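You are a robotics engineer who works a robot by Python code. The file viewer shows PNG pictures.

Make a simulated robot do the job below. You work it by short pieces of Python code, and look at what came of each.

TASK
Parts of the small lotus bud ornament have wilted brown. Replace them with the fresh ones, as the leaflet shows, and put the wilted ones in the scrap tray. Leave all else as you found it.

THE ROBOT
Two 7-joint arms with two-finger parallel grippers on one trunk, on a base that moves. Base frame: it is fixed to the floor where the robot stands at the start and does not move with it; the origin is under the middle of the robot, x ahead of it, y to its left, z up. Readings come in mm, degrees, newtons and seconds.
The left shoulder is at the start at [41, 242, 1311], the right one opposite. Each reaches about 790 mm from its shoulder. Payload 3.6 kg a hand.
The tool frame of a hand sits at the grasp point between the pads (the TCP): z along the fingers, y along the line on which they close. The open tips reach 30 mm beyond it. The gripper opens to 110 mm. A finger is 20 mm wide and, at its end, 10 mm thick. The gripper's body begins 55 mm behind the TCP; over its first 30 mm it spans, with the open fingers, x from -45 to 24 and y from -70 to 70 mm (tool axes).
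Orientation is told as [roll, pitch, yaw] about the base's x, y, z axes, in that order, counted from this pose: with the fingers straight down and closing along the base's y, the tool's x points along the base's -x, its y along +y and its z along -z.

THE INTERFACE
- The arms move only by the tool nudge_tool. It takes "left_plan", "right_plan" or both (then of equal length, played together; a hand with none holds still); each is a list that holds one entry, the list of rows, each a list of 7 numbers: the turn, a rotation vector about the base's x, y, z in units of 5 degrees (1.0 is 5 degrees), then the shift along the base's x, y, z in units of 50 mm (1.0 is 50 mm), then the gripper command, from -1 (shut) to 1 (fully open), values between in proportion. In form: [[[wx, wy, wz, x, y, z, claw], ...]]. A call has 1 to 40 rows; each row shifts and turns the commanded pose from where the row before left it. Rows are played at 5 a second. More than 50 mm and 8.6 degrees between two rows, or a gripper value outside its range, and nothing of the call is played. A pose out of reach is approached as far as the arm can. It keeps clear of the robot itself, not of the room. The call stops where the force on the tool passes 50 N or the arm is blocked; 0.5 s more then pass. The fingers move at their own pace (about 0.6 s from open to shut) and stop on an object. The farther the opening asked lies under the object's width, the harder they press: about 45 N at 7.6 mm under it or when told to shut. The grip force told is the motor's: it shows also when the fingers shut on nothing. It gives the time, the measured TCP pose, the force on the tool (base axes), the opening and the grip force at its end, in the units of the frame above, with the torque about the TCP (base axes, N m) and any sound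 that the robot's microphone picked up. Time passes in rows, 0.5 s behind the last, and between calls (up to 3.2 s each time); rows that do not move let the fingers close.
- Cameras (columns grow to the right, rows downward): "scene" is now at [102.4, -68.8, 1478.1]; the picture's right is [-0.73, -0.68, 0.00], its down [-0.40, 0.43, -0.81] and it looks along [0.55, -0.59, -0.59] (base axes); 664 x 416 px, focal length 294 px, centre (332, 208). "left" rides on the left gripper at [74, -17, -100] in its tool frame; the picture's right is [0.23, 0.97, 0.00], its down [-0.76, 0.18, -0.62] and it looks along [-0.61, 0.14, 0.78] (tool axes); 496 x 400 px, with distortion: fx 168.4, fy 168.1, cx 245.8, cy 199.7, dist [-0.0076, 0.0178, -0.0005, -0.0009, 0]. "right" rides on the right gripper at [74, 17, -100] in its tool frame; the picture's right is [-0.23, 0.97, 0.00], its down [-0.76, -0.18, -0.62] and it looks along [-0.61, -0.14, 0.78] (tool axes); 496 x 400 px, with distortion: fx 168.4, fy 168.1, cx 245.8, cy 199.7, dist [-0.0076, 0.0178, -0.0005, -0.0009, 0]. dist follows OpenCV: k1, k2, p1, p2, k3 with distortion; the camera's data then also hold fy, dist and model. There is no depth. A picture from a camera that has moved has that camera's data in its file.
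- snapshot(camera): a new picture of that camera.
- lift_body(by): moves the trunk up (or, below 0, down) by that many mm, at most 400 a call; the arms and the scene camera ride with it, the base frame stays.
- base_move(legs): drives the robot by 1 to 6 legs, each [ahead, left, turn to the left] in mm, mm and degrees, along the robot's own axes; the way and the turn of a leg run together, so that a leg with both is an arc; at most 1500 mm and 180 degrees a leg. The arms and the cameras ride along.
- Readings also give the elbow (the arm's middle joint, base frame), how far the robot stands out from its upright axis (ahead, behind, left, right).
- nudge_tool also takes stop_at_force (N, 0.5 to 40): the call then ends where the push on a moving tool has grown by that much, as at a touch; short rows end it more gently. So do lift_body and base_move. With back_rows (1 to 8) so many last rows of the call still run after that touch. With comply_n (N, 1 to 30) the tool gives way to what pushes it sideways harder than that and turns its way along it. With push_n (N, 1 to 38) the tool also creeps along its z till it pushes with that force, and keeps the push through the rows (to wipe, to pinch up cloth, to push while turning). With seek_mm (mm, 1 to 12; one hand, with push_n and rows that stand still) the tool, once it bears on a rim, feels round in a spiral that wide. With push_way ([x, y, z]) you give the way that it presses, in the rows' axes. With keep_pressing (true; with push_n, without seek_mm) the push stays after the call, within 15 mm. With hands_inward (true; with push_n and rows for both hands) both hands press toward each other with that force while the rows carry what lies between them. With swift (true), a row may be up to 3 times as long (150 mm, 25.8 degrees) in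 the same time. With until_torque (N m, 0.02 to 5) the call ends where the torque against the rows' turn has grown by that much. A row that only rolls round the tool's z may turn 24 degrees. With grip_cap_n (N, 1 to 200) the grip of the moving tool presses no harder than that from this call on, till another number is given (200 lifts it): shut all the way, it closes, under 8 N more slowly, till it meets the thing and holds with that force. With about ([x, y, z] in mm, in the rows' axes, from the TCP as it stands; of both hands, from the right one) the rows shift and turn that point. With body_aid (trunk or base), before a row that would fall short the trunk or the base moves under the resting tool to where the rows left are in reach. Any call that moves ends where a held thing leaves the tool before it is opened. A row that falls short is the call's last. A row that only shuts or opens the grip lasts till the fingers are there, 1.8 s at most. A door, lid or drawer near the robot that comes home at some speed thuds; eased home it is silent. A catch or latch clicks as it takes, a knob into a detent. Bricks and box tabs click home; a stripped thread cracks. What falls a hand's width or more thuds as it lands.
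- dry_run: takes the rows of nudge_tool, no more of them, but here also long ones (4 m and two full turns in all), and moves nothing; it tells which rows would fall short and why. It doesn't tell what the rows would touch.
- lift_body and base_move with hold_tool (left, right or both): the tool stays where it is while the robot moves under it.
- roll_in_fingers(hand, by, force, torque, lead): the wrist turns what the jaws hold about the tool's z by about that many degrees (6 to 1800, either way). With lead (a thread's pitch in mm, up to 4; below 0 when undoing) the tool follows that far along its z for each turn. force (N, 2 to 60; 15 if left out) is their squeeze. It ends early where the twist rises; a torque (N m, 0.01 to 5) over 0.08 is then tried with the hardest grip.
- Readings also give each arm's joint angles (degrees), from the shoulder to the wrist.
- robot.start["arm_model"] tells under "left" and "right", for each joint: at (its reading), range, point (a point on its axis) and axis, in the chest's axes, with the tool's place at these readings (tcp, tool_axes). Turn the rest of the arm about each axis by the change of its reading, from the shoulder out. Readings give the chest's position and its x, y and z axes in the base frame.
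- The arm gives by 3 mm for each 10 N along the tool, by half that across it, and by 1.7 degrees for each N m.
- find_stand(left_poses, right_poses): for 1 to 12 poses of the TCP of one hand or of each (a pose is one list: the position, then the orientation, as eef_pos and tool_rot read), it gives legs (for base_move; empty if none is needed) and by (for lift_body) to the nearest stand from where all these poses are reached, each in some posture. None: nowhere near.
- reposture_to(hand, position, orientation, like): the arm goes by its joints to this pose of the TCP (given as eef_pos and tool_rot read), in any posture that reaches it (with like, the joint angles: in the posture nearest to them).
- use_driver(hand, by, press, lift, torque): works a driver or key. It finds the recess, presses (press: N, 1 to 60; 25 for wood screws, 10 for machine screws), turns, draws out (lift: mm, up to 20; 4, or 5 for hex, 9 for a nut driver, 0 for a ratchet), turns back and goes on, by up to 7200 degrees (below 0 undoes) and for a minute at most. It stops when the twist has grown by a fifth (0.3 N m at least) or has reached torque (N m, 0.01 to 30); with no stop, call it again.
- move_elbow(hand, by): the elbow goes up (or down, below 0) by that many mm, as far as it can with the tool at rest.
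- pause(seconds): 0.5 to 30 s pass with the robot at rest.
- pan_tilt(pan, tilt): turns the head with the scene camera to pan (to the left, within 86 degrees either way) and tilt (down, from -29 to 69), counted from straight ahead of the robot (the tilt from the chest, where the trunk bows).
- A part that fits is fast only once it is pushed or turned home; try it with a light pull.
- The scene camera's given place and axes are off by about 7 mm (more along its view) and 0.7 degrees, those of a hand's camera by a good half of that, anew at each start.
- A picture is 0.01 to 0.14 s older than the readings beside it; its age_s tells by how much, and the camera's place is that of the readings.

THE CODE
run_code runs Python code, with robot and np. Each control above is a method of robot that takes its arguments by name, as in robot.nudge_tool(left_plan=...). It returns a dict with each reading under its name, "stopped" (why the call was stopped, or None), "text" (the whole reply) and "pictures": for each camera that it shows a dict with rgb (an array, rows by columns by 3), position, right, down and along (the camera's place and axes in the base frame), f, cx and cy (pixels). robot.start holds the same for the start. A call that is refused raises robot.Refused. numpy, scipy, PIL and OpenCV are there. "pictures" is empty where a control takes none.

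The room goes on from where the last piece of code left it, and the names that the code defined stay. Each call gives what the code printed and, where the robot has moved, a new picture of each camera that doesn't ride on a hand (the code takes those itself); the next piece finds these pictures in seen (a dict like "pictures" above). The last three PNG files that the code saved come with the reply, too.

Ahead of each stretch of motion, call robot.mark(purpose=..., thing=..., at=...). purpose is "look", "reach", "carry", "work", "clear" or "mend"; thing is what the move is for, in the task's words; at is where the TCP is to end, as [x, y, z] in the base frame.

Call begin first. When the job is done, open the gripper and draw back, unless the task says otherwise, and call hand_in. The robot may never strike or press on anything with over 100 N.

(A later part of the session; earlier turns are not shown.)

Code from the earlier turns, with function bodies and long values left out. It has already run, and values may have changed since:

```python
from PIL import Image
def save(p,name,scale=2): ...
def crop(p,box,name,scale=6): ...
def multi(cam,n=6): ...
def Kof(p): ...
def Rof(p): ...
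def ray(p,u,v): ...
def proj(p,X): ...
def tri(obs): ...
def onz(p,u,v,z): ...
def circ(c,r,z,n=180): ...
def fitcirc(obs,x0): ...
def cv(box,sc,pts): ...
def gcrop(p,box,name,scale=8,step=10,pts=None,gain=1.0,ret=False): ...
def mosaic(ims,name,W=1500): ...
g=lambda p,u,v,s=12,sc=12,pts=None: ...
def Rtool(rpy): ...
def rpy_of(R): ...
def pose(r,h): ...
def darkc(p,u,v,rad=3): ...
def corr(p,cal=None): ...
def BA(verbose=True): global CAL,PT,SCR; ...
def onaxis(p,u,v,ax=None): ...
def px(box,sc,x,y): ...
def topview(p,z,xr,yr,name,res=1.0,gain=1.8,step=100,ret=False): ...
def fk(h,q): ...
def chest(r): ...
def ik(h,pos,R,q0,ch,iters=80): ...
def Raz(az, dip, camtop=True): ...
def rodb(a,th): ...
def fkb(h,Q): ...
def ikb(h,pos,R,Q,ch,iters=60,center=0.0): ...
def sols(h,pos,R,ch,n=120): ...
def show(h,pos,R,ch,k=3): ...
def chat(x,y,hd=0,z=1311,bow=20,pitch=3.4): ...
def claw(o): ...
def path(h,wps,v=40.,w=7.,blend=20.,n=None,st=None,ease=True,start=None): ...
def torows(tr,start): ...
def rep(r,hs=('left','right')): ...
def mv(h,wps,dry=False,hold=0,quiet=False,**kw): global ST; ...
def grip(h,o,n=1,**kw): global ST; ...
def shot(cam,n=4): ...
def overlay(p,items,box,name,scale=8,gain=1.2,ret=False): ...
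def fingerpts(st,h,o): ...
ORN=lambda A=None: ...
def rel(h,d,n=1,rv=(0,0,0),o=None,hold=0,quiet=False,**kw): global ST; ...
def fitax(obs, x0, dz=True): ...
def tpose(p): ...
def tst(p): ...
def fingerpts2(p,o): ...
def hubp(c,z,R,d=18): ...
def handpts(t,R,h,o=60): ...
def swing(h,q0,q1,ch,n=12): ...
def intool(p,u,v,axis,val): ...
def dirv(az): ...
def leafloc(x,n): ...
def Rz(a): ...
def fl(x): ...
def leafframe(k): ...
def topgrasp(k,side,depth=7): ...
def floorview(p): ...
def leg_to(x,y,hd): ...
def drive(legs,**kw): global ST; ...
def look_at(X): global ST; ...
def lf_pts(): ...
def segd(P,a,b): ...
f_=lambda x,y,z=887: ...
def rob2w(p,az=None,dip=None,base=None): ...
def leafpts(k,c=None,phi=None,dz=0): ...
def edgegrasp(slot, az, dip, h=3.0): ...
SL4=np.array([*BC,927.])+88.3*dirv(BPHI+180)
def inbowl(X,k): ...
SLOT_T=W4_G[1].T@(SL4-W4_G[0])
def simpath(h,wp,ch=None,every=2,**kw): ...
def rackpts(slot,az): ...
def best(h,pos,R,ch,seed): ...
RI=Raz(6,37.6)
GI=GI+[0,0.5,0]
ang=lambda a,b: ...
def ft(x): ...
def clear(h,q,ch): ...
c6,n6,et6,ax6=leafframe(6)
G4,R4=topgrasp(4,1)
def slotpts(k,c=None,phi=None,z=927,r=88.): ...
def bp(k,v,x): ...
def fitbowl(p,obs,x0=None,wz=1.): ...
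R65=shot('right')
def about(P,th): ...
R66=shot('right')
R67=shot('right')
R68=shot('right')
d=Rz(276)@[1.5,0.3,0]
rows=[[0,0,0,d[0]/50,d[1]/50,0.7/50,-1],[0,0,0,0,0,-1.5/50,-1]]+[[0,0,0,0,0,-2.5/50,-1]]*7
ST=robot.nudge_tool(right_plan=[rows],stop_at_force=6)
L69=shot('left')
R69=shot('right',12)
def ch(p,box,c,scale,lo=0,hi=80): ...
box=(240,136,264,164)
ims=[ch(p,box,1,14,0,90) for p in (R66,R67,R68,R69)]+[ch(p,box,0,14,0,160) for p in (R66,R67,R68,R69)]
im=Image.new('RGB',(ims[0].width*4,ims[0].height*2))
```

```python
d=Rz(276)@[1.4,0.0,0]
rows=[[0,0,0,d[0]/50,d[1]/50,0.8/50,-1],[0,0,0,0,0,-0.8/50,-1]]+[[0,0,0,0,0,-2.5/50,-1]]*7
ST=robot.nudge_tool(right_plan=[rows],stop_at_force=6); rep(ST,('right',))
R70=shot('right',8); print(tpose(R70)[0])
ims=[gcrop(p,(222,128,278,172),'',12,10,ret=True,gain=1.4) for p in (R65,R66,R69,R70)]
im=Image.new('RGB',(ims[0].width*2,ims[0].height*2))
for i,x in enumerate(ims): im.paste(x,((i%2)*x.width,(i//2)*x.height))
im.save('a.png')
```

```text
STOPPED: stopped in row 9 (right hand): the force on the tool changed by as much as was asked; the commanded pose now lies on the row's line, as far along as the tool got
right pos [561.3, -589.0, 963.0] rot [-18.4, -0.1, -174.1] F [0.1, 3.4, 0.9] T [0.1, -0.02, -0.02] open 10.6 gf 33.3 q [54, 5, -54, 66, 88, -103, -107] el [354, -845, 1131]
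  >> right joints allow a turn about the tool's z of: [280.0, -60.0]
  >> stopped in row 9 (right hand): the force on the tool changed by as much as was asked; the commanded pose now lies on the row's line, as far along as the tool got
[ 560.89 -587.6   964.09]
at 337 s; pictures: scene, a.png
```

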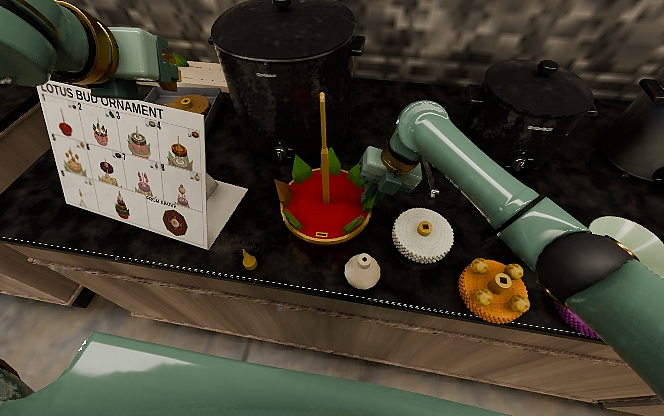

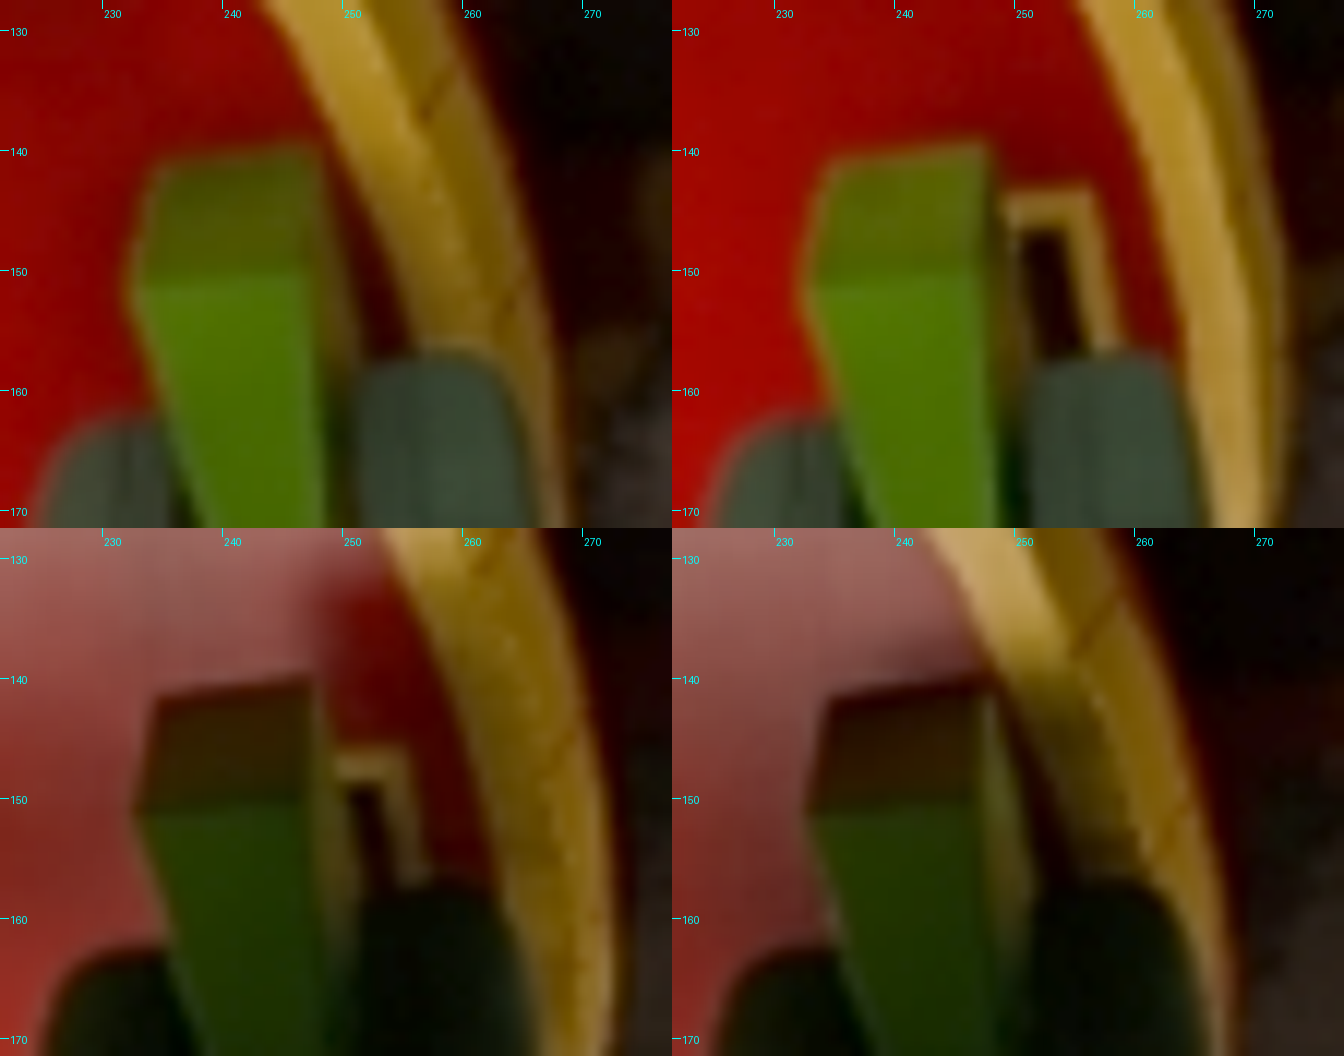

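```python
d=Rz(276)@[-0.5,0.0,0]
robot.mark(purpose='work',thing='fresh leaf in the right slot',at=pose(ST,'right')[0].tolist())
rows=[[0,0,0,d[0]/50,d[1]/50,-1/50,-1]]+[[0,0,0,0,0,-1/50,-1]]*4
ST=robot.nudge_tool(right_plan=[rows],stop_at_force=10); rep(ST,('right',))
P6R=pose(ST,'right')
PW=rob2w([331,-391,1075]); RW=Rz(60)@R4
wp=[(P6R[0]+12*ax6,None,24),(P6R[0]+70*ax6,None,24),((500,-720,1075),Rz(80)@R4,24),(PW,RW,26)]
simpath('right',wp); mv('right',wp,dry=True)
```

```text
right pos [561.3, -588.9, 962.9] rot [-18.4, -0.1, -174.1] F [0.2, -0.9, 9.9] T [0.06, 0.09, 0.0] open 10.6 gf 33.2 q [55, 4, -54, 66, 88, -103, -107] el [354, -844, 1129]
  >> right joints allow a turn about the tool's z of: [280.0, -60.0]
[ 561. -609. 1017.] [58, 9, -53, 74, 96, -112, -99] [0.] {'lf': [640, 417, 357, 300], 'rod': [180, 151, 75, 73], 'el': [364, -867, 1144]}
[ 532. -665. 1052.] [57, 21, -52, 92, 105, -118, -85] [0.] {'lf': [707, 481, 410, 356], 'rod': [239, 208, 131, 126], 'el': [352, -934, 1147]}
[ 496. -730. 1074.] [54, 35, -49, 108, 112, -118, -76] [0.] {'lf': [763, 552, 476, 427], 'rod': [311, 278, 200, 195], 'el': [324, -1004, 1158]}
[ 467. -803. 1075.] [47, 49, -43, 117, 114, -115, -77] [0.] {'lf': [775, 627, 552, 504], 'rod': [388, 355, 279, 274], 'el': [273, -1067, 1168]}
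[ 439. -876. 1075.] [36, 64, -33, 123, 115, -106, -83] [0.] {'lf': [775, 702, 628, 579], 'rod': [465, 433, 357, 353], 'el': [209, -1118, 1197]}
[ 410. -949. 1075.] [17, 83, -21, 124, 115, -86, -98] [0.] {'lf': [775, 777, 705, 652], 'rod': [542, 511, 434, 430], 'el': [144, -1156, 1273]}
[ 395. -989. 1075.] [10, 101, -26, 123, 119, -63, -114] [0.] {'lf': [775, 819, 747, 693], 'rod': [585, 554, 475, 470], 'el': [127, -1156, 1362]}
14 rows: every row is in reach
at 338 s; pictures: scene
```

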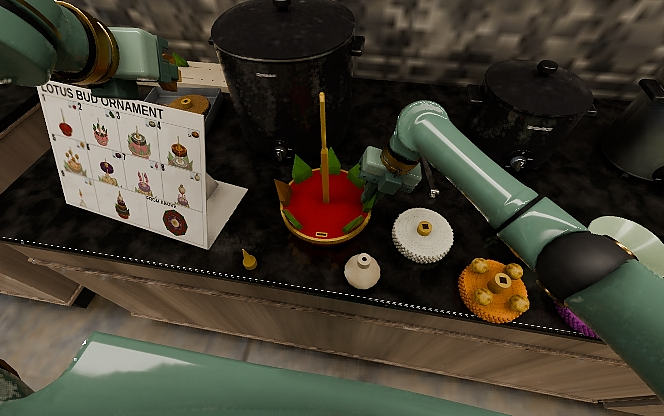

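```python
PW=rob2w([331,-391,1062])
robot.mark(purpose='clear',thing='fresh leaf in the right slot',at=PW.tolist())
grip('right',24)
wp=[(P6R[0]+[0,0,1]+65*ax6,None,24),((490,-730,1075),Rz(55)@R4,24),(PW,R4,26)]
r=mv('right',wp,dry=True)
if r['every row is in reach']: mv('right',wp,blend=14)
S71=shot('scene'); gcrop(S71,(265,135,395,255),'a.png',8,20,gain=1.3)
```

```text
right pos [561.3, -590.7, 962.1] rot [-18.4, -0.2, -174.1] F [1.4, 1.1, -0.1] T [-0.03, 0.0, -0.02] open 24.5 gf 0.1 q [55, 4, -54, 66, 88, -103, -107] el [356, -841, 1128]
  >> right joints allow a turn about the tool's z of: [280.0, -60.0]
16 rows: every row is in reach
at 339 s; pictures: scene, a.png
```

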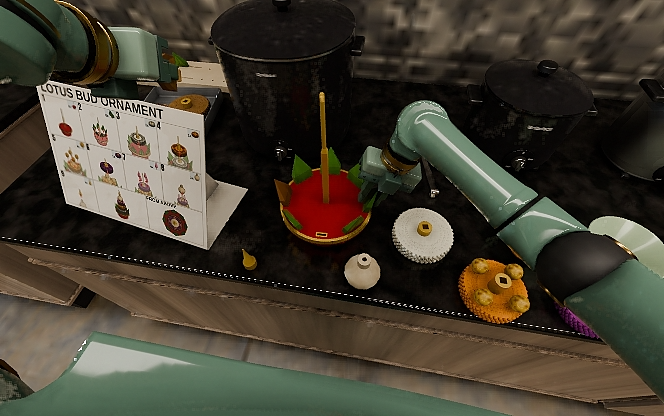

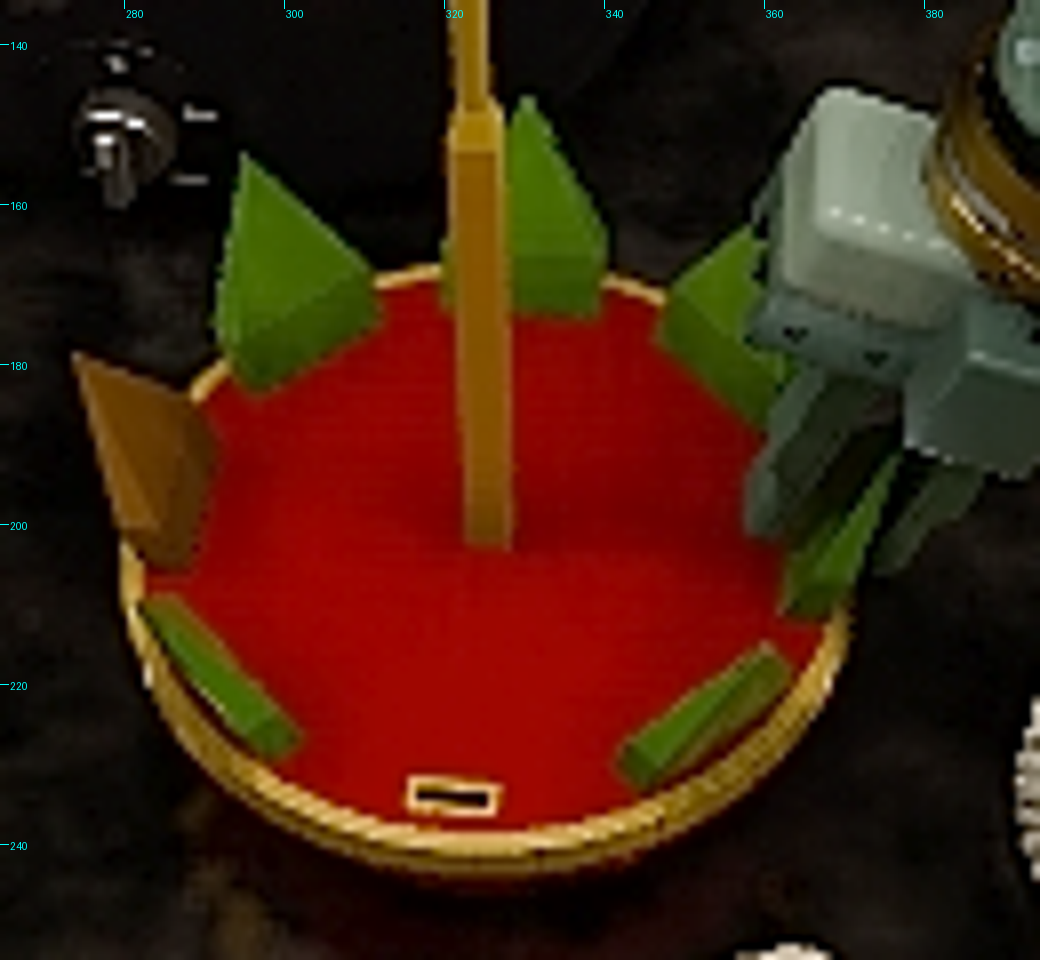

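```python
print(repr(r['every row is in reach']))
mv('right',wp,blend=14)
S71=shot('scene'); gcrop(S71,(265,135,395,255),'a.png',8,20,gain=1.3)
print(ST['text'])
```

```text
''
right pos [395.2, -985.1, 1058.9] rot [-17.8, -0.3, 96.1] F [0.5, 0.3, 1.2] T [-0.03, 0.0, 0.02] open 25.5 gf 0.1 q [25, 97, -41, 135, 86, -68, -28] el [121, -1160, 1338]
  >> right joints allow a turn about the tool's z of: [200.0, -140.0]
   err [ 0.5  4.  -3.1] [0.3 0.2 0.1]
time: 343.0
left_eef_pos: [494.6, -269.8, 1241.2]
left_tool_rot: [0.0, 51.7, -173.6]
left_force: [0.3, 0.8, -1.0]
left_wrist_torque: [0.02, 0.02, 0.01]
left_opening: 10.3
left_grasp_force: 33.4
left_joint angles: [61.1, 75.2, -43.1, 137.4, 79.9, -98.0, -88.5]
left_elbow: [176.5, -65.6, 1275.3]
right_eef_pos: [395.2, -985.1, 1058.9]
right_tool_rot: [-17.8, -0.3, 96.1]
right_force: [0.5, 0.3, 1.2]
right_wrist_torque: [-0.03, 0.0, 0.02]
right_opening: 25.5
right_grasp_force: 0.1
right_joint angles: [24.7, 96.9, -41.2, 134.7, 86.3, -67.7, -28.1]
right_elbow: [121.2, -1159.5, 1337.5]
right joints allow a turn about the tool's z of: [200.0, -140.0]
trunk travel left (down, up): [-426.0, 337.0]
robot x, y, heading: [53.7, -606.8, 1.5]
stands out: [479.0, 302.0, 610.0, 623.0]
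chest position: [73.9, -607.2, 1311.9]
chest axes: [[0.998, 0.0232, -0.059], [-0.0233, 0.9997, 0.0], [0.059, 0.0013, 0.9983]]
head pan, tilt: [10.4, 54.0]
at 343 s; pictures: scene, a.png
```

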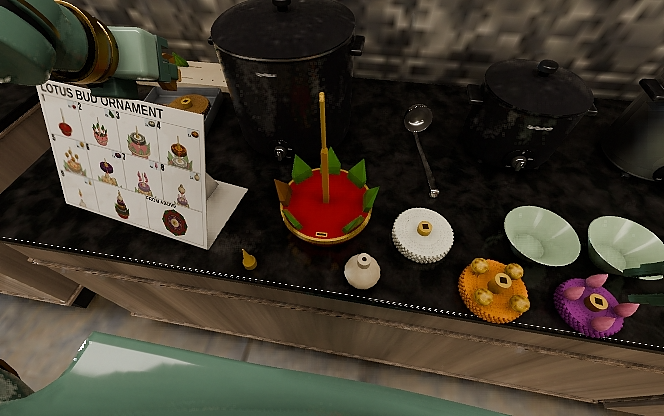

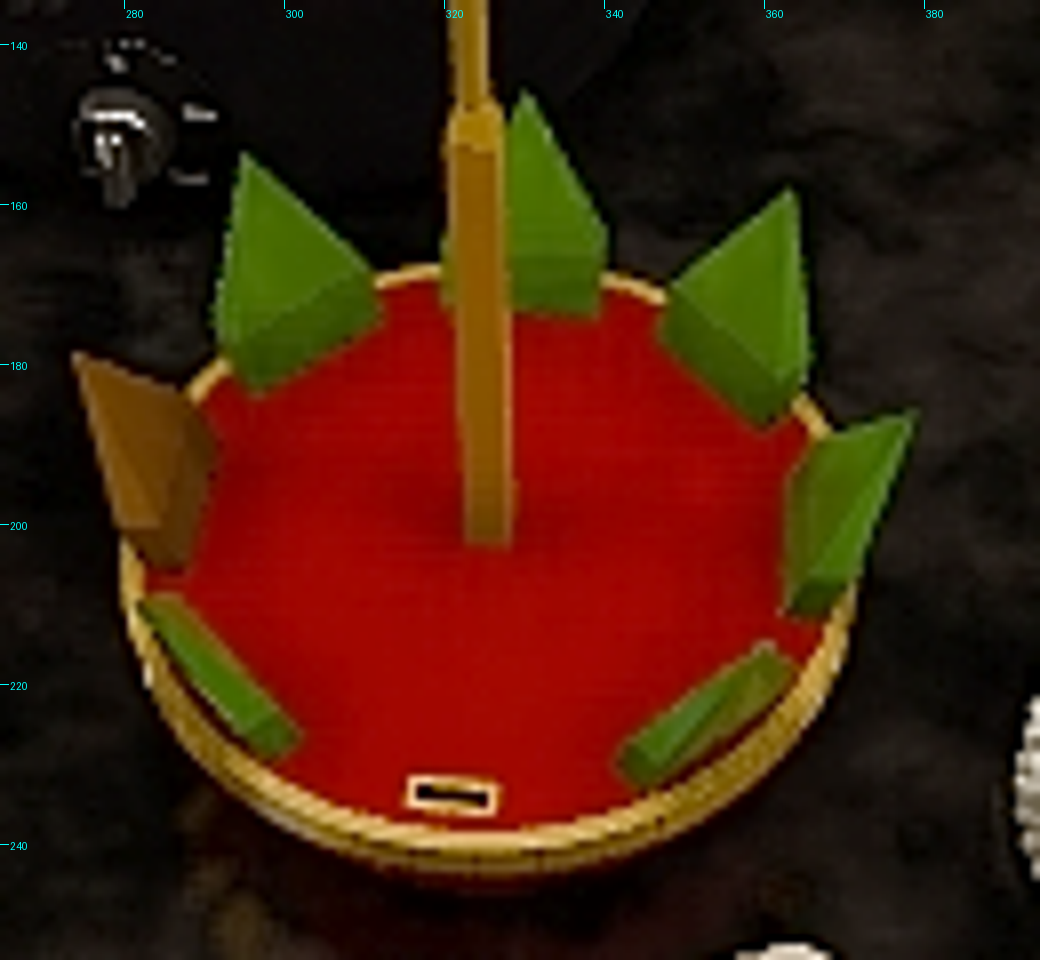

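```python
robot.mark(purpose='carry',thing='wilted leaf to the scrap tray',at=[790,110,902])
drive([leg_to(66,250,-61)])
look_at((900,150,870))
S72=shot('scene'); gcrop(S72,(0,0,664,416),'a.png',2,50,gain=1.3)
```

```text
left pos [569.6, 13.2, 1240.7] rot [-0.2, 51.9, 124.2] F [0.0, 0.2, 0.1] T [-0.03, 0.02, -0.03] open 10.3 gf 33.1 q [61, 75, -43, 137, 80, -98, -88] el [599, 391, 1275]
right pos [-110.7, -231.3, 1059.1] rot [-17.9, -0.1, 34.0] F [0.3, -0.5, 0.3] T [-0.03, 0.03, 0.02] open 25.5 gf 0.1 q [25, 97, -41, 135, 86, -68, -28] el [-395, -69, 1338]
  >> cut short: leg 1
base [63.4, 242.7, -60.7] chest [75.2, 228.4, 1311.0] t 349.5
head [55.2, 36.8]
at 351 s; pictures: scene, a.png
```

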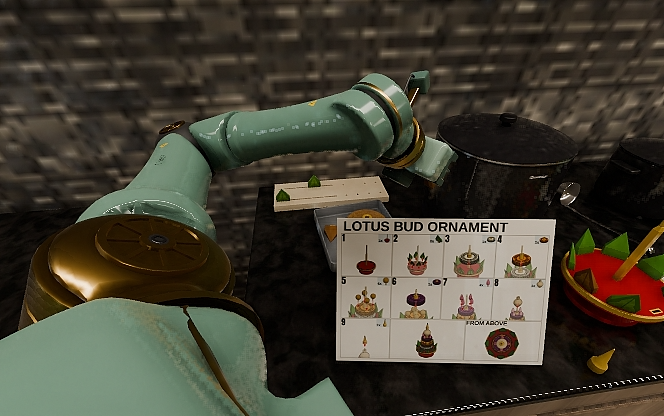

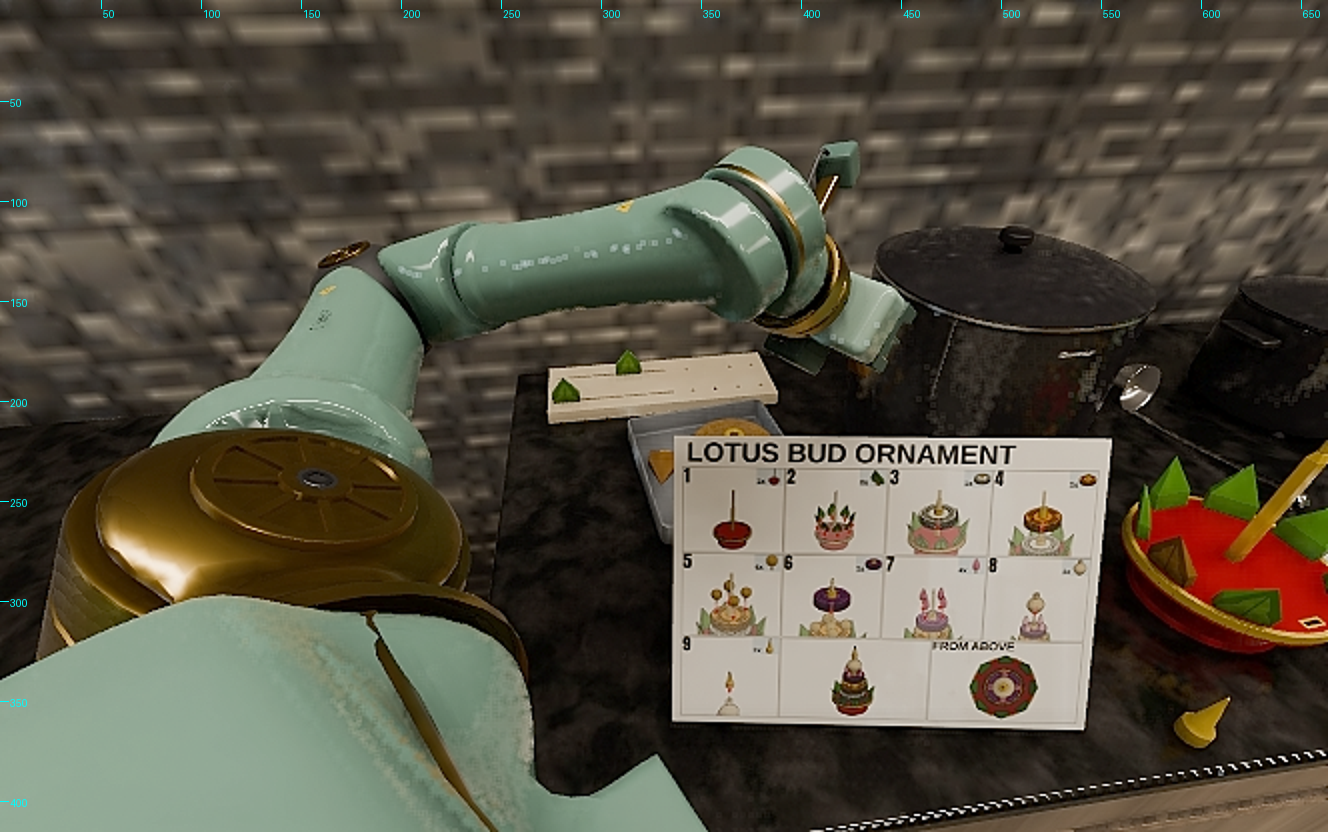

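```python
L72=shot('left'); 
TR=np.array([[706,160,888],[733,-69,888],[978,-33,888],[946,196,888],[706,160,888]],float)
trp=np.concatenate([np.linspace(a,b,20) for a,b in zip(TR[:-1],TR[1:])])
overlay(L72,[trp],(0,60,260,260),'a.png',4)
ch_=chest(ST); q0=np.array([ST['left_joint angles']],float)
for P_,az,dip in [((775,115,900),-40,45),((790,110,900),-40,45),((790,110,900),-35,55),((800,110,900),-30,50),((800,60,900),-40,55),((790,120,900),-45,40),((905,150,900),-10,38),((900,150,900),-10,45)]:
    R_=Raz(az,dip); wp=[((690,70,1245),Raz(-48,40),None),((800,120,1160),Raz((az-45)/2,dip),None),(np.array(P_)+[0,0,100],R_,None),(P_,R_,None)]
    q=q0.copy(); cl=[]
    for p_,Rr,_ in path('left',wp)[0]:
        q,e,_=ikb('left',p_,Rr,q,ch_,20); cl.append(clear('left',q[0],ch_)['lf'])
    print(P_,az,dip,q.round().astype(int).tolist(),e.round(),np.min(cl,0),cl[-1],clear('left',q[0],ch_)['el']); mv('left',wp,dry=True)
```

```text
(775, 115, 900) -40 45 [[31, 72, -65, 85, 22, -31, -89]] [0.] [272  62  62  28] [272, 62, 62, 28] [582, 412, 1211]
16 rows: every row is in reach
(790, 110, 900) -40 45 [[31, 71, -63, 80, 27, -29, -96]] [0.] [264  70  70  39] [264, 70, 70, 39] [581, 405, 1204]
16 rows: every row is in reach
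(790, 110, 900) -35 55 [[34, 69, -59, 78, 53, -41, -113]] [0.] [251  75  76  57] [251, 75, 76, 57] [583, 393, 1201]
16 rows: every row is in reach
(800, 110, 900) -30 50 [[34, 68, -60, 78, 41, -41, -99]] [0.] [248  67  68  66] [248, 67, 68, 66] [581, 391, 1196]
16 rows: every row is in reach
(800, 60, 900) -40 55 [[39, 60, -56, 68, 60, -43, -129]] [0.] [207  67  94  76] [207, 67, 94, 92] [579, 354, 1177]
16 rows: every row is in reach
(790, 120, 900) -45 40 [[29, 73, -65, 80, 2, -21, -79]] [0.] [275  87  85  22] [275, 87, 85, 22] [580, 416, 1210]
16 rows: every row is in reach
(905, 150, 900) -10 38 [[39, 57, -60, 50, 24, -38, -82]] [0.] [195 103 124  91] [195, 103, 126, 150] [574, 343, 1166]
16 rows: every row is in reach
(900, 150, 900) -10 45 [[40, 58, -57, 50, 40, -41, -97]] [0.] [195 109 126  97] [195, 109, 138, 151] [577, 342, 1172]
16 rows: every row is in reach
at 351 s; pictures: scene, a.png
```

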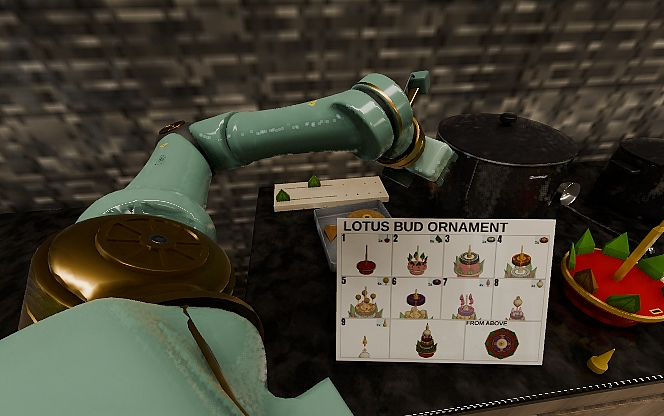

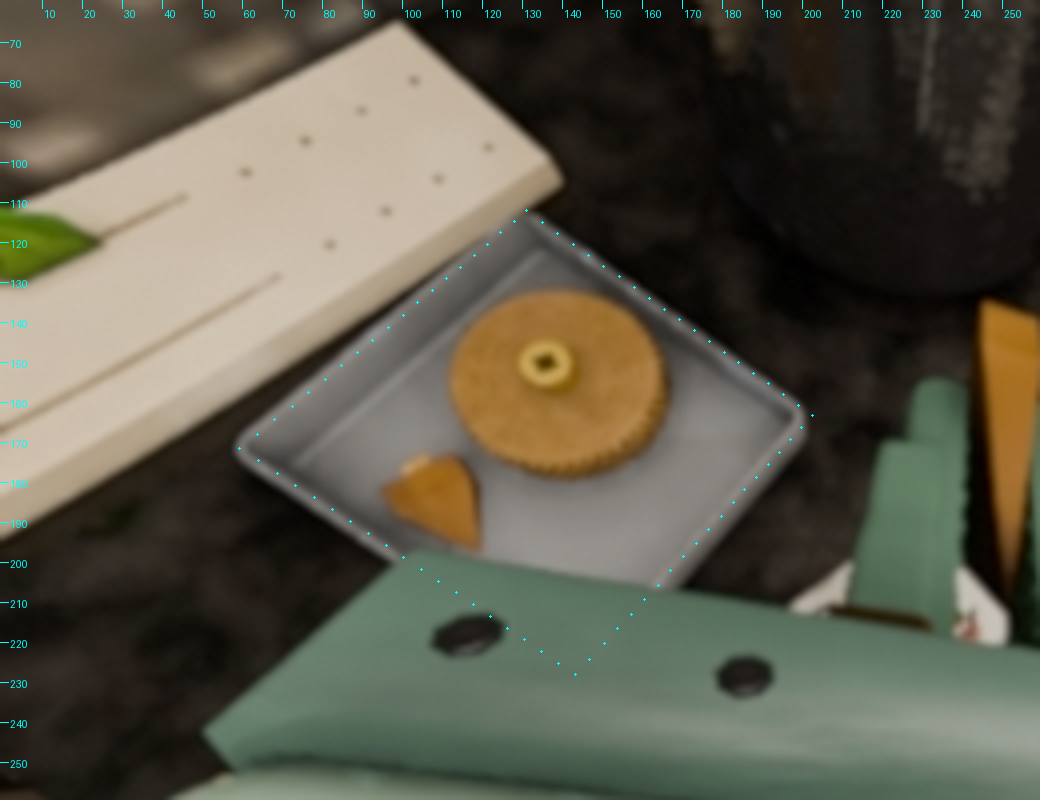

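```python
R_=Raz(-12,45); PD=np.array([892,146,900.])
robot.mark(purpose='carry',thing='wilted leaf to the scrap tray',at=PD.tolist())
wp=[((690,70,1245),Raz(-46,40),None),((830,130,1160),Raz(-26,43),None),(PD+[-3,0,110],R_,None),(PD+[0,0,22],R_,None)]
mv('left',wp)
L73=shot('left'); gcrop(L73,(100,40,400,240),'a.png',3.5,20)
rel('left',[0,0,-24],n=4,stop_at_force=3)
```

```text
left pos [891.8, 148.7, 921.5] rot [-0.2, 44.9, 167.7] F [-0.3, -0.7, -0.2] T [-0.02, -0.01, 0.02] open 10.3 gf 33.4 q [40, 63, -58, 60, 42, -44, -95] el [583, 366, 1188]
  >> left joints allow a turn about the tool's z of: [90.0, -360.0]
   err [-0.2  2.7 -0.5] [ 0.2  0.1 -0.2]
STOPPED: stopped in row 4 (left hand): the force on the tool changed by as much as was asked; the commanded pose now lies on the row's line, as far along as the tool got
left pos [891.5, 146.6, 901.0] rot [-0.1, 44.9, 167.6] F [-0.6, -0.2, 2.0] T [0.01, -0.03, 0.01] open 10.3 gf 33.2 q [40, 60, -59, 55, 40, -40, -96] el [579, 355, 1176]
  >> left joints allow a turn about the tool's z of: [90.0, -360.0]
  >> stopped in row 4 (left hand): the force on the tool changed by as much as was asked; the commanded pose now lies on the row's line, as far along as the tool got
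at 356 s; pictures: scene, a.png
```

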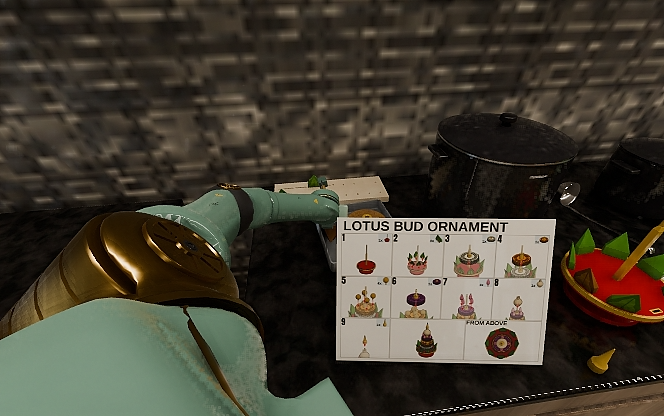

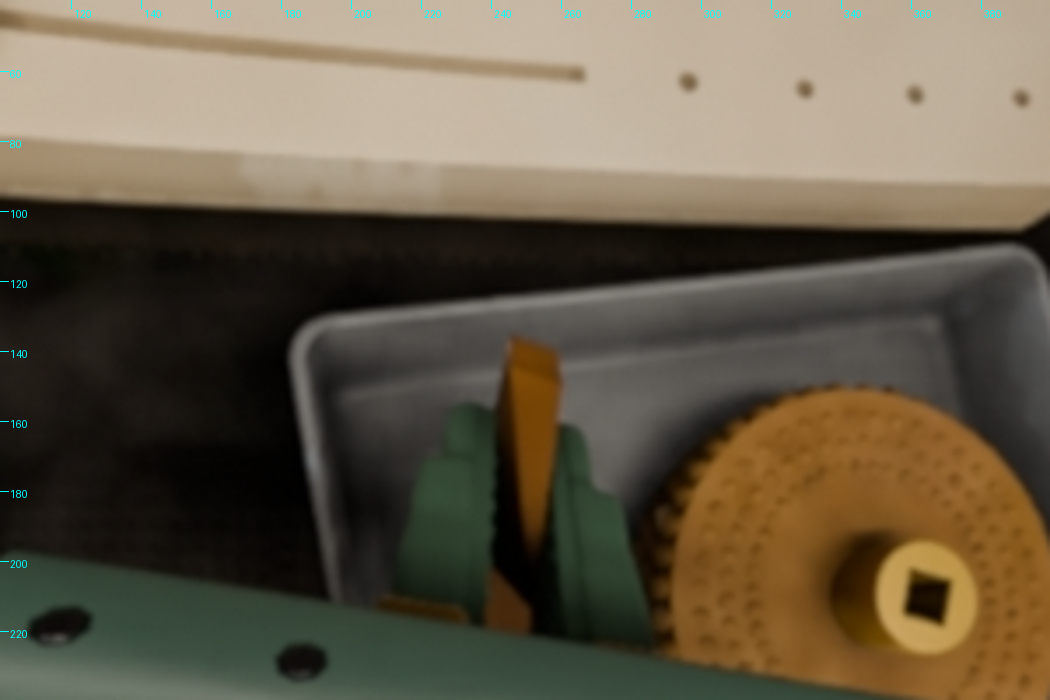

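```python
robot.mark(purpose='clear',thing='wilted leaf in the scrap tray',at=[935,215,975])
grip('left',30,grip_cap_n=200)
mv('left',[((882,149,945),None,36),((935,215,975),Raz(1.4,38),57)],blend=14)
L74=shot('left'); gcrop(L74,(0,0,496,400),'a.png',2.2,50)
SA=np.array([1036.5,301.5,873.5]); GA,RA_=edgegrasp(SA,1.4,38,5); print(GA)
overlay(L74,[rackpts(SA,1.4)],(90,20,230,140),'b.png',7)
```

```text
left pos [891.4, 146.7, 900.4] rot [-0.2, 44.9, 167.6] F [0.5, 1.0, 0.3] T [-0.03, 0.0, 0.02] open 30.2 gf 0.0 q [40, 60, -59, 54, 40, -40, -96] el [579, 355, 1176]
  >> left joints allow a turn about the tool's z of: [90.0, -360.0]
left pos [936.2, 216.1, 976.9] rot [0.7, 52.2, -177.9] F [0.4, 0.3, 0.4] T [-0.01, -0.01, 0.03] open 56.4 gf 0.0 q [38, 69, -54, 61, 38, -51, -81] el [586, 389, 1210]
  >> left joints allow a turn about the tool's z of: [100.0, -360.0]
   err [1.2 1.1 1.9] [-0.4 -0.2  0.1]
[1021.32  301.13  904.85]
at 358 s; pictures: scene, a.png, b.png
```

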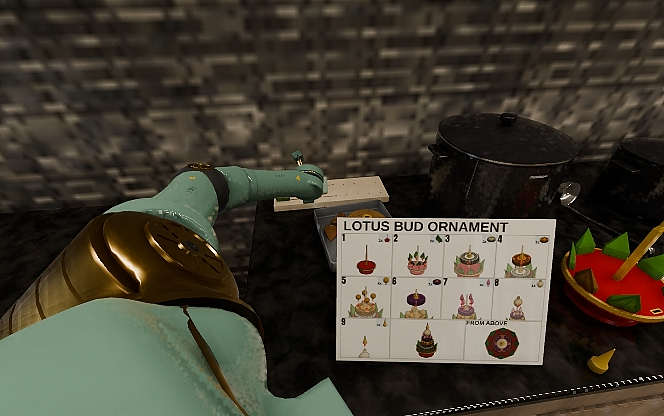

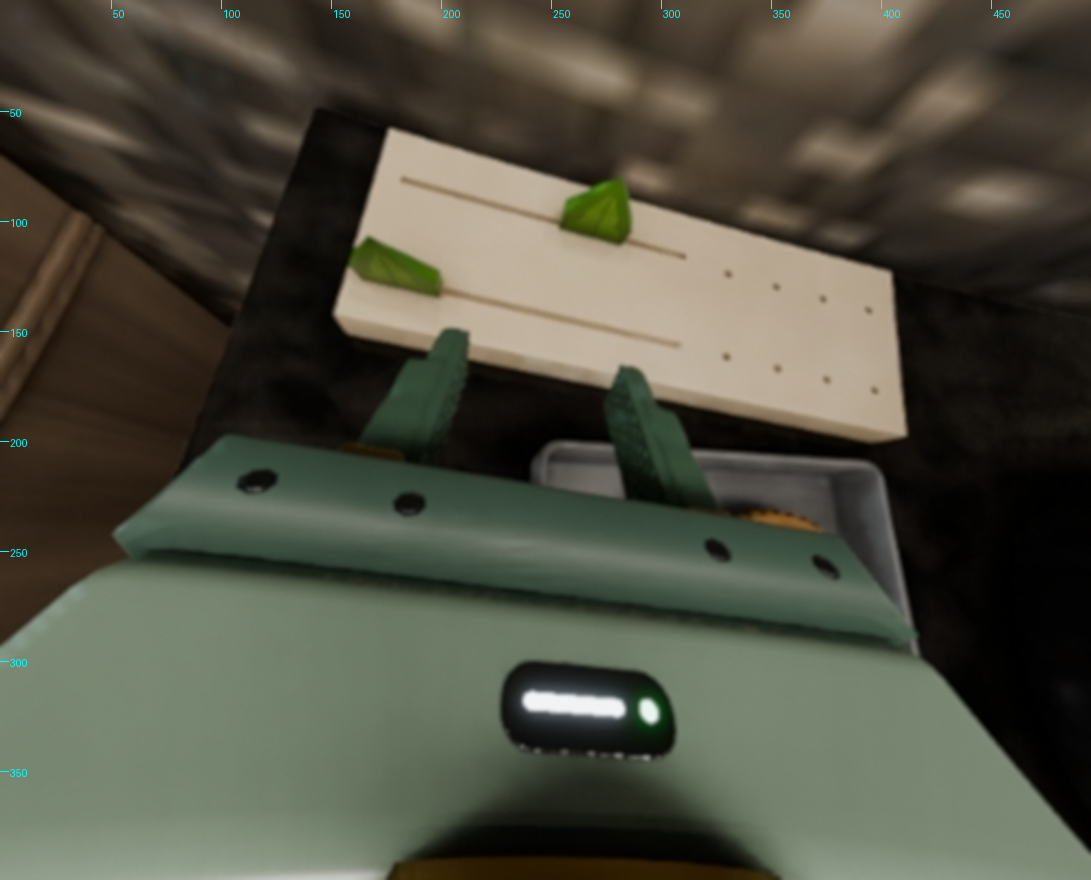

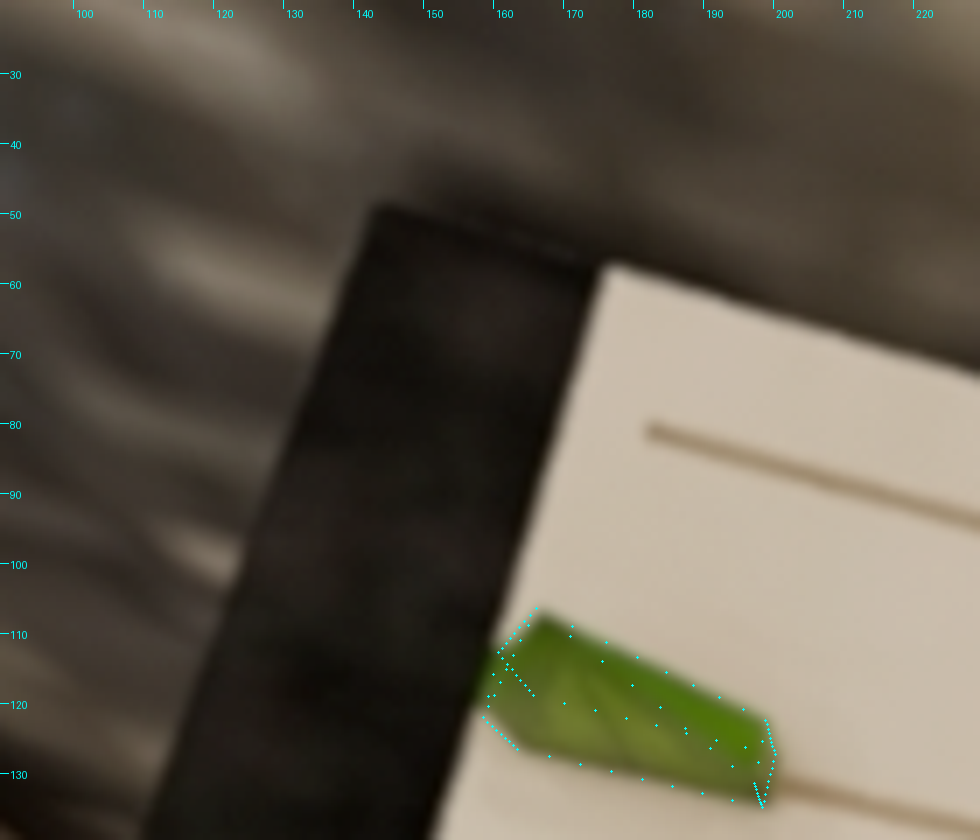

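```python
robot.mark(purpose='reach',thing='fresh leaf in the rack',at=GA.tolist())
ST=robot.lift_body(by=-200,hold_tool='left'); rep(ST); print(ST['chest position'],ST['robot x, y, heading'])
wp=[(GA+[-30,-15,55],RA_,57),(GA+[0,0,30],RA_,57)]
simpath('left',wp); mv('left',wp+[(GA,RA_,57)],dry=True)
SC=np.array([1114,188.5,873.5])
for dip in (38,32,28,25):
    GC,RC_=edgegrasp(SC,1.4,dip,5); print(dip,GC.round()); mv('left',[(GC+[-30,0,55],RC_,57),(GC+[0,0,30],RC_,57),(GC,RC_,57)],dry=True)
```

```text
left pos [936.7, 215.8, 976.5] rot [0.7, 52.2, -178.1] F [0.4, 0.4, -0.5] T [0.01, 0.01, -0.02] open 56.4 gf 0.1 q [48, 98, -46, 90, 64, -67, -85] el [596, 424, 1141]
right pos [-109.9, -232.8, 854.5] rot [-17.2, 0.0, 34.0] F [1.2, 0.5, 0.2] T [0.02, -0.02, 0.0] open 25.5 gf 0.1 q [11, 119, -36, 144, 67, -40, -18] el [-330, -120, 1247]
[103.6, 176.6, 1114.4] [63.3, 242.6, -60.7]
[948. 230. 973.] [47, 99, -47, 87, 64, -62, -88] [0.] {'lf': [236, 175, 189, 206], 'rod': [758, 758, 707, 710], 'el': [597, 428, 1144]}
[993. 284. 956.] [46, 97, -50, 72, 67, -48, -103] [0.] {'lf': [232, 219, 250, 254], 'rod': [823, 823, 773, 778], 'el': [600, 424, 1135]}
[1021.  301.  935.] [47, 91, -48, 59, 69, -43, -115] [0.] {'lf': [217, 226, 281, 283], 'rod': [850, 850, 801, 806], 'el': [610, 407, 1107]}
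6 rows: every row is in reach
38 [1099.  188.  905.]
7 rows: left hand would fall short: row 5, 6, 7 (row 5: the arm is stretched; short by 21.0 mm and 0.0 degrees; the last pose is in reach with the trunk moved by -150.0 mm; with body_aid the robot looks for a place from which the rows are in reach)
32 [1096.  188.  903.]
7 rows: left hand would fall short: row 5, 6, 7 (row 5: the arm is stretched; short by 8.0 mm and 0.0 degrees; the last pose is in reach with the trunk moved by -100.0 mm; with body_aid the robot looks for a place from which the rows are in reach)
28 [1095.  188.  901.]
7 rows: left hand would fall short: row 6, 7 (row 6: the arm is stretched; short by 23.0 mm and 0.0 degrees; the last pose is in reach with the trunk moved by -50.0 mm; with body_aid the robot looks for a place from which the rows are in reach)
25 [1093.  188.  900.]
7 rows: left hand would fall short: row 6, 7 (row 6: the arm is stretched; short by 16.0 mm and 0.0 degrees; the last pose is in reach with the trunk moved by -50.0 mm; with body_aid the robot looks for a place from which the rows are in reach)
at 362 s; pictures: scene
```

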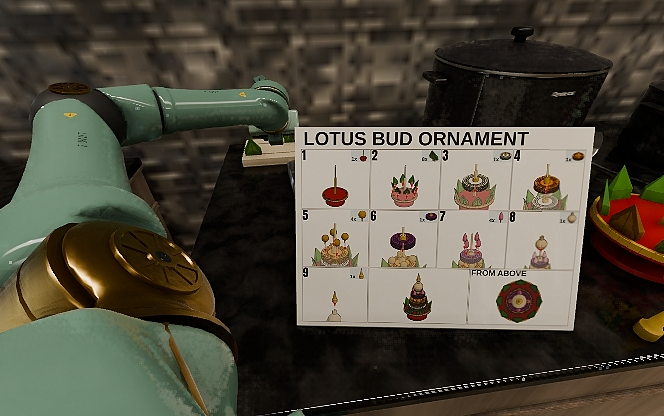

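```python
mv('left',wp)
L75=shot('left'); print(tpose(L75)[0])
overlay(L75,[rackpts(SA,1.4),fingerpts2(L75,56.4)],(180,90,320,200),'a.png',8)
```

```text
left pos [1019.0, 298.8, 934.5] rot [-0.1, 51.7, -178.6] F [0.0, 0.1, 0.0] T [0.0, 0.0, 0.02] open 56.4 gf 0.0 q [46, 91, -47, 60, 69, -44, -115] el [610, 404, 1106]
  >> left joints allow a turn about the tool's z of: [50.0, -280.0]
   err [-2.3 -2.3 -0.3] [0.1 0.3 0.1]
[1019.05  299.58  933.66]
at 363 s; pictures: scene, a.png
```

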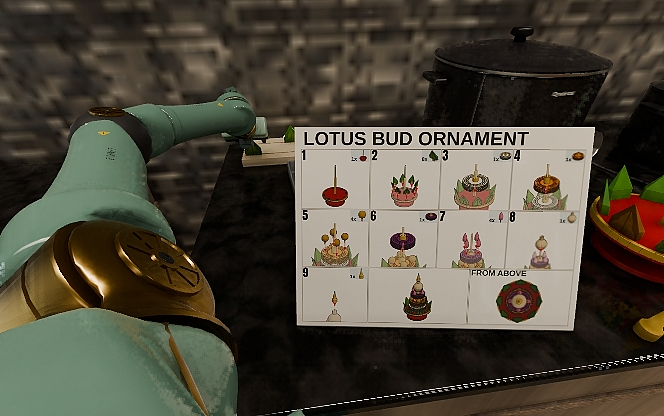

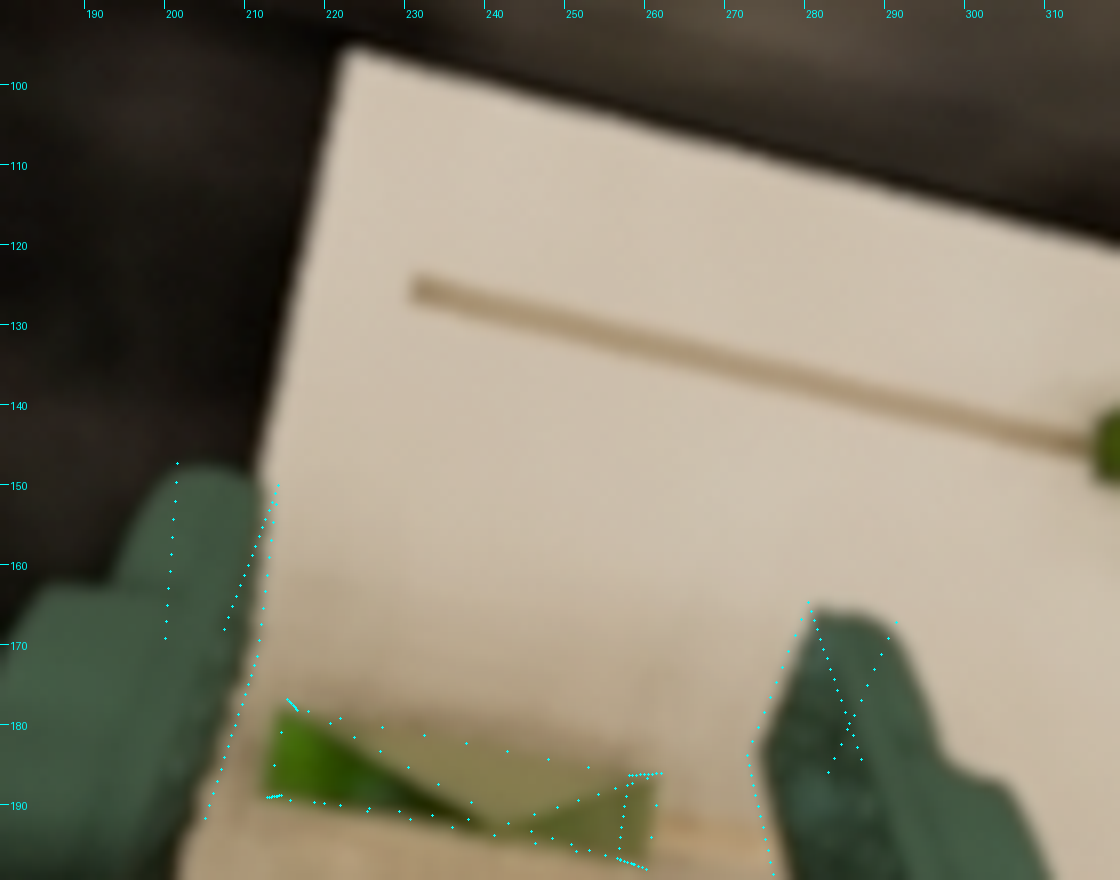

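```python
mv('left',[(GA+[-0.3,0.7,0],RA_,57)],v=15,start=tpose(L75),stop_at_force=6)
grip('left',0,grip_cap_n=40)
PAg=pose(ST,'left'); L76=shot('left')
robot.mark(purpose='carry',thing='fresh leaf to the front slot',at=GI.tolist())
rel('left',[0,0,22],n=3,stop_at_force=20)
L77=shot('left')
ims=[gcrop(p,(195,130,295,210),'',7,10,ret=True,gain=1.3) for p in (L76,L77)]
im=Image.new('RGB',(ims[0].width*2,ims[0].height)); im.paste(ims[0],(0,0)); im.paste(ims[1],(ims[0].width,0)); im.save('a.png')
print(GI,RI,SL4,SLOT_T)
```

```text
left pos [1022.8, 301.3, 906.1] rot [-0.2, 52.2, -178.6] F [0.2, 0.0, 0.7] T [0.0, 0.0, 0.01] open 56.4 gf 0.1 q [44, 88, -48, 56, 66, -40, -114] el [611, 401, 1095]
  >> left joints allow a turn about the tool's z of: [50.0, -280.0]
   err [ 1.8 -0.5  1.3] [ 0.1 -0.2  0.2]
left pos [1022.7, 301.5, 906.5] rot [-0.2, 52.2, -178.6] F [-0.1, 0.2, 1.2] T [-0.01, 0.0, 0.0] open 46.7 gf 39.1 q [44, 88, -48, 57, 66, -40, -114] el [613, 401, 1095]
  >> left joints allow a turn about the tool's z of: [50.0, -280.0]
left pos [1023.5, 302.0, 927.3] rot [-0.2, 52.2, -178.6] F [-1.0, 0.5, -0.6] T [-0.03, 0.01, 0.03] open 46.7 gf 39.1 q [45, 90, -47, 58, 68, -42, -115] el [608, 407, 1103]
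  >> left joints allow a turn about the tool's z of: [50.0, -280.0]
[ 447.78 -499.92  956.35] [[ 0.61  0.1   0.79]
 [ 0.06 -0.99  0.08]
 [ 0.79 -0.   -0.61]] [ 462.88 -498.83  927.  ] [-15.33   1.2   30.15]
at 367 s; pictures: scene, a.png
```

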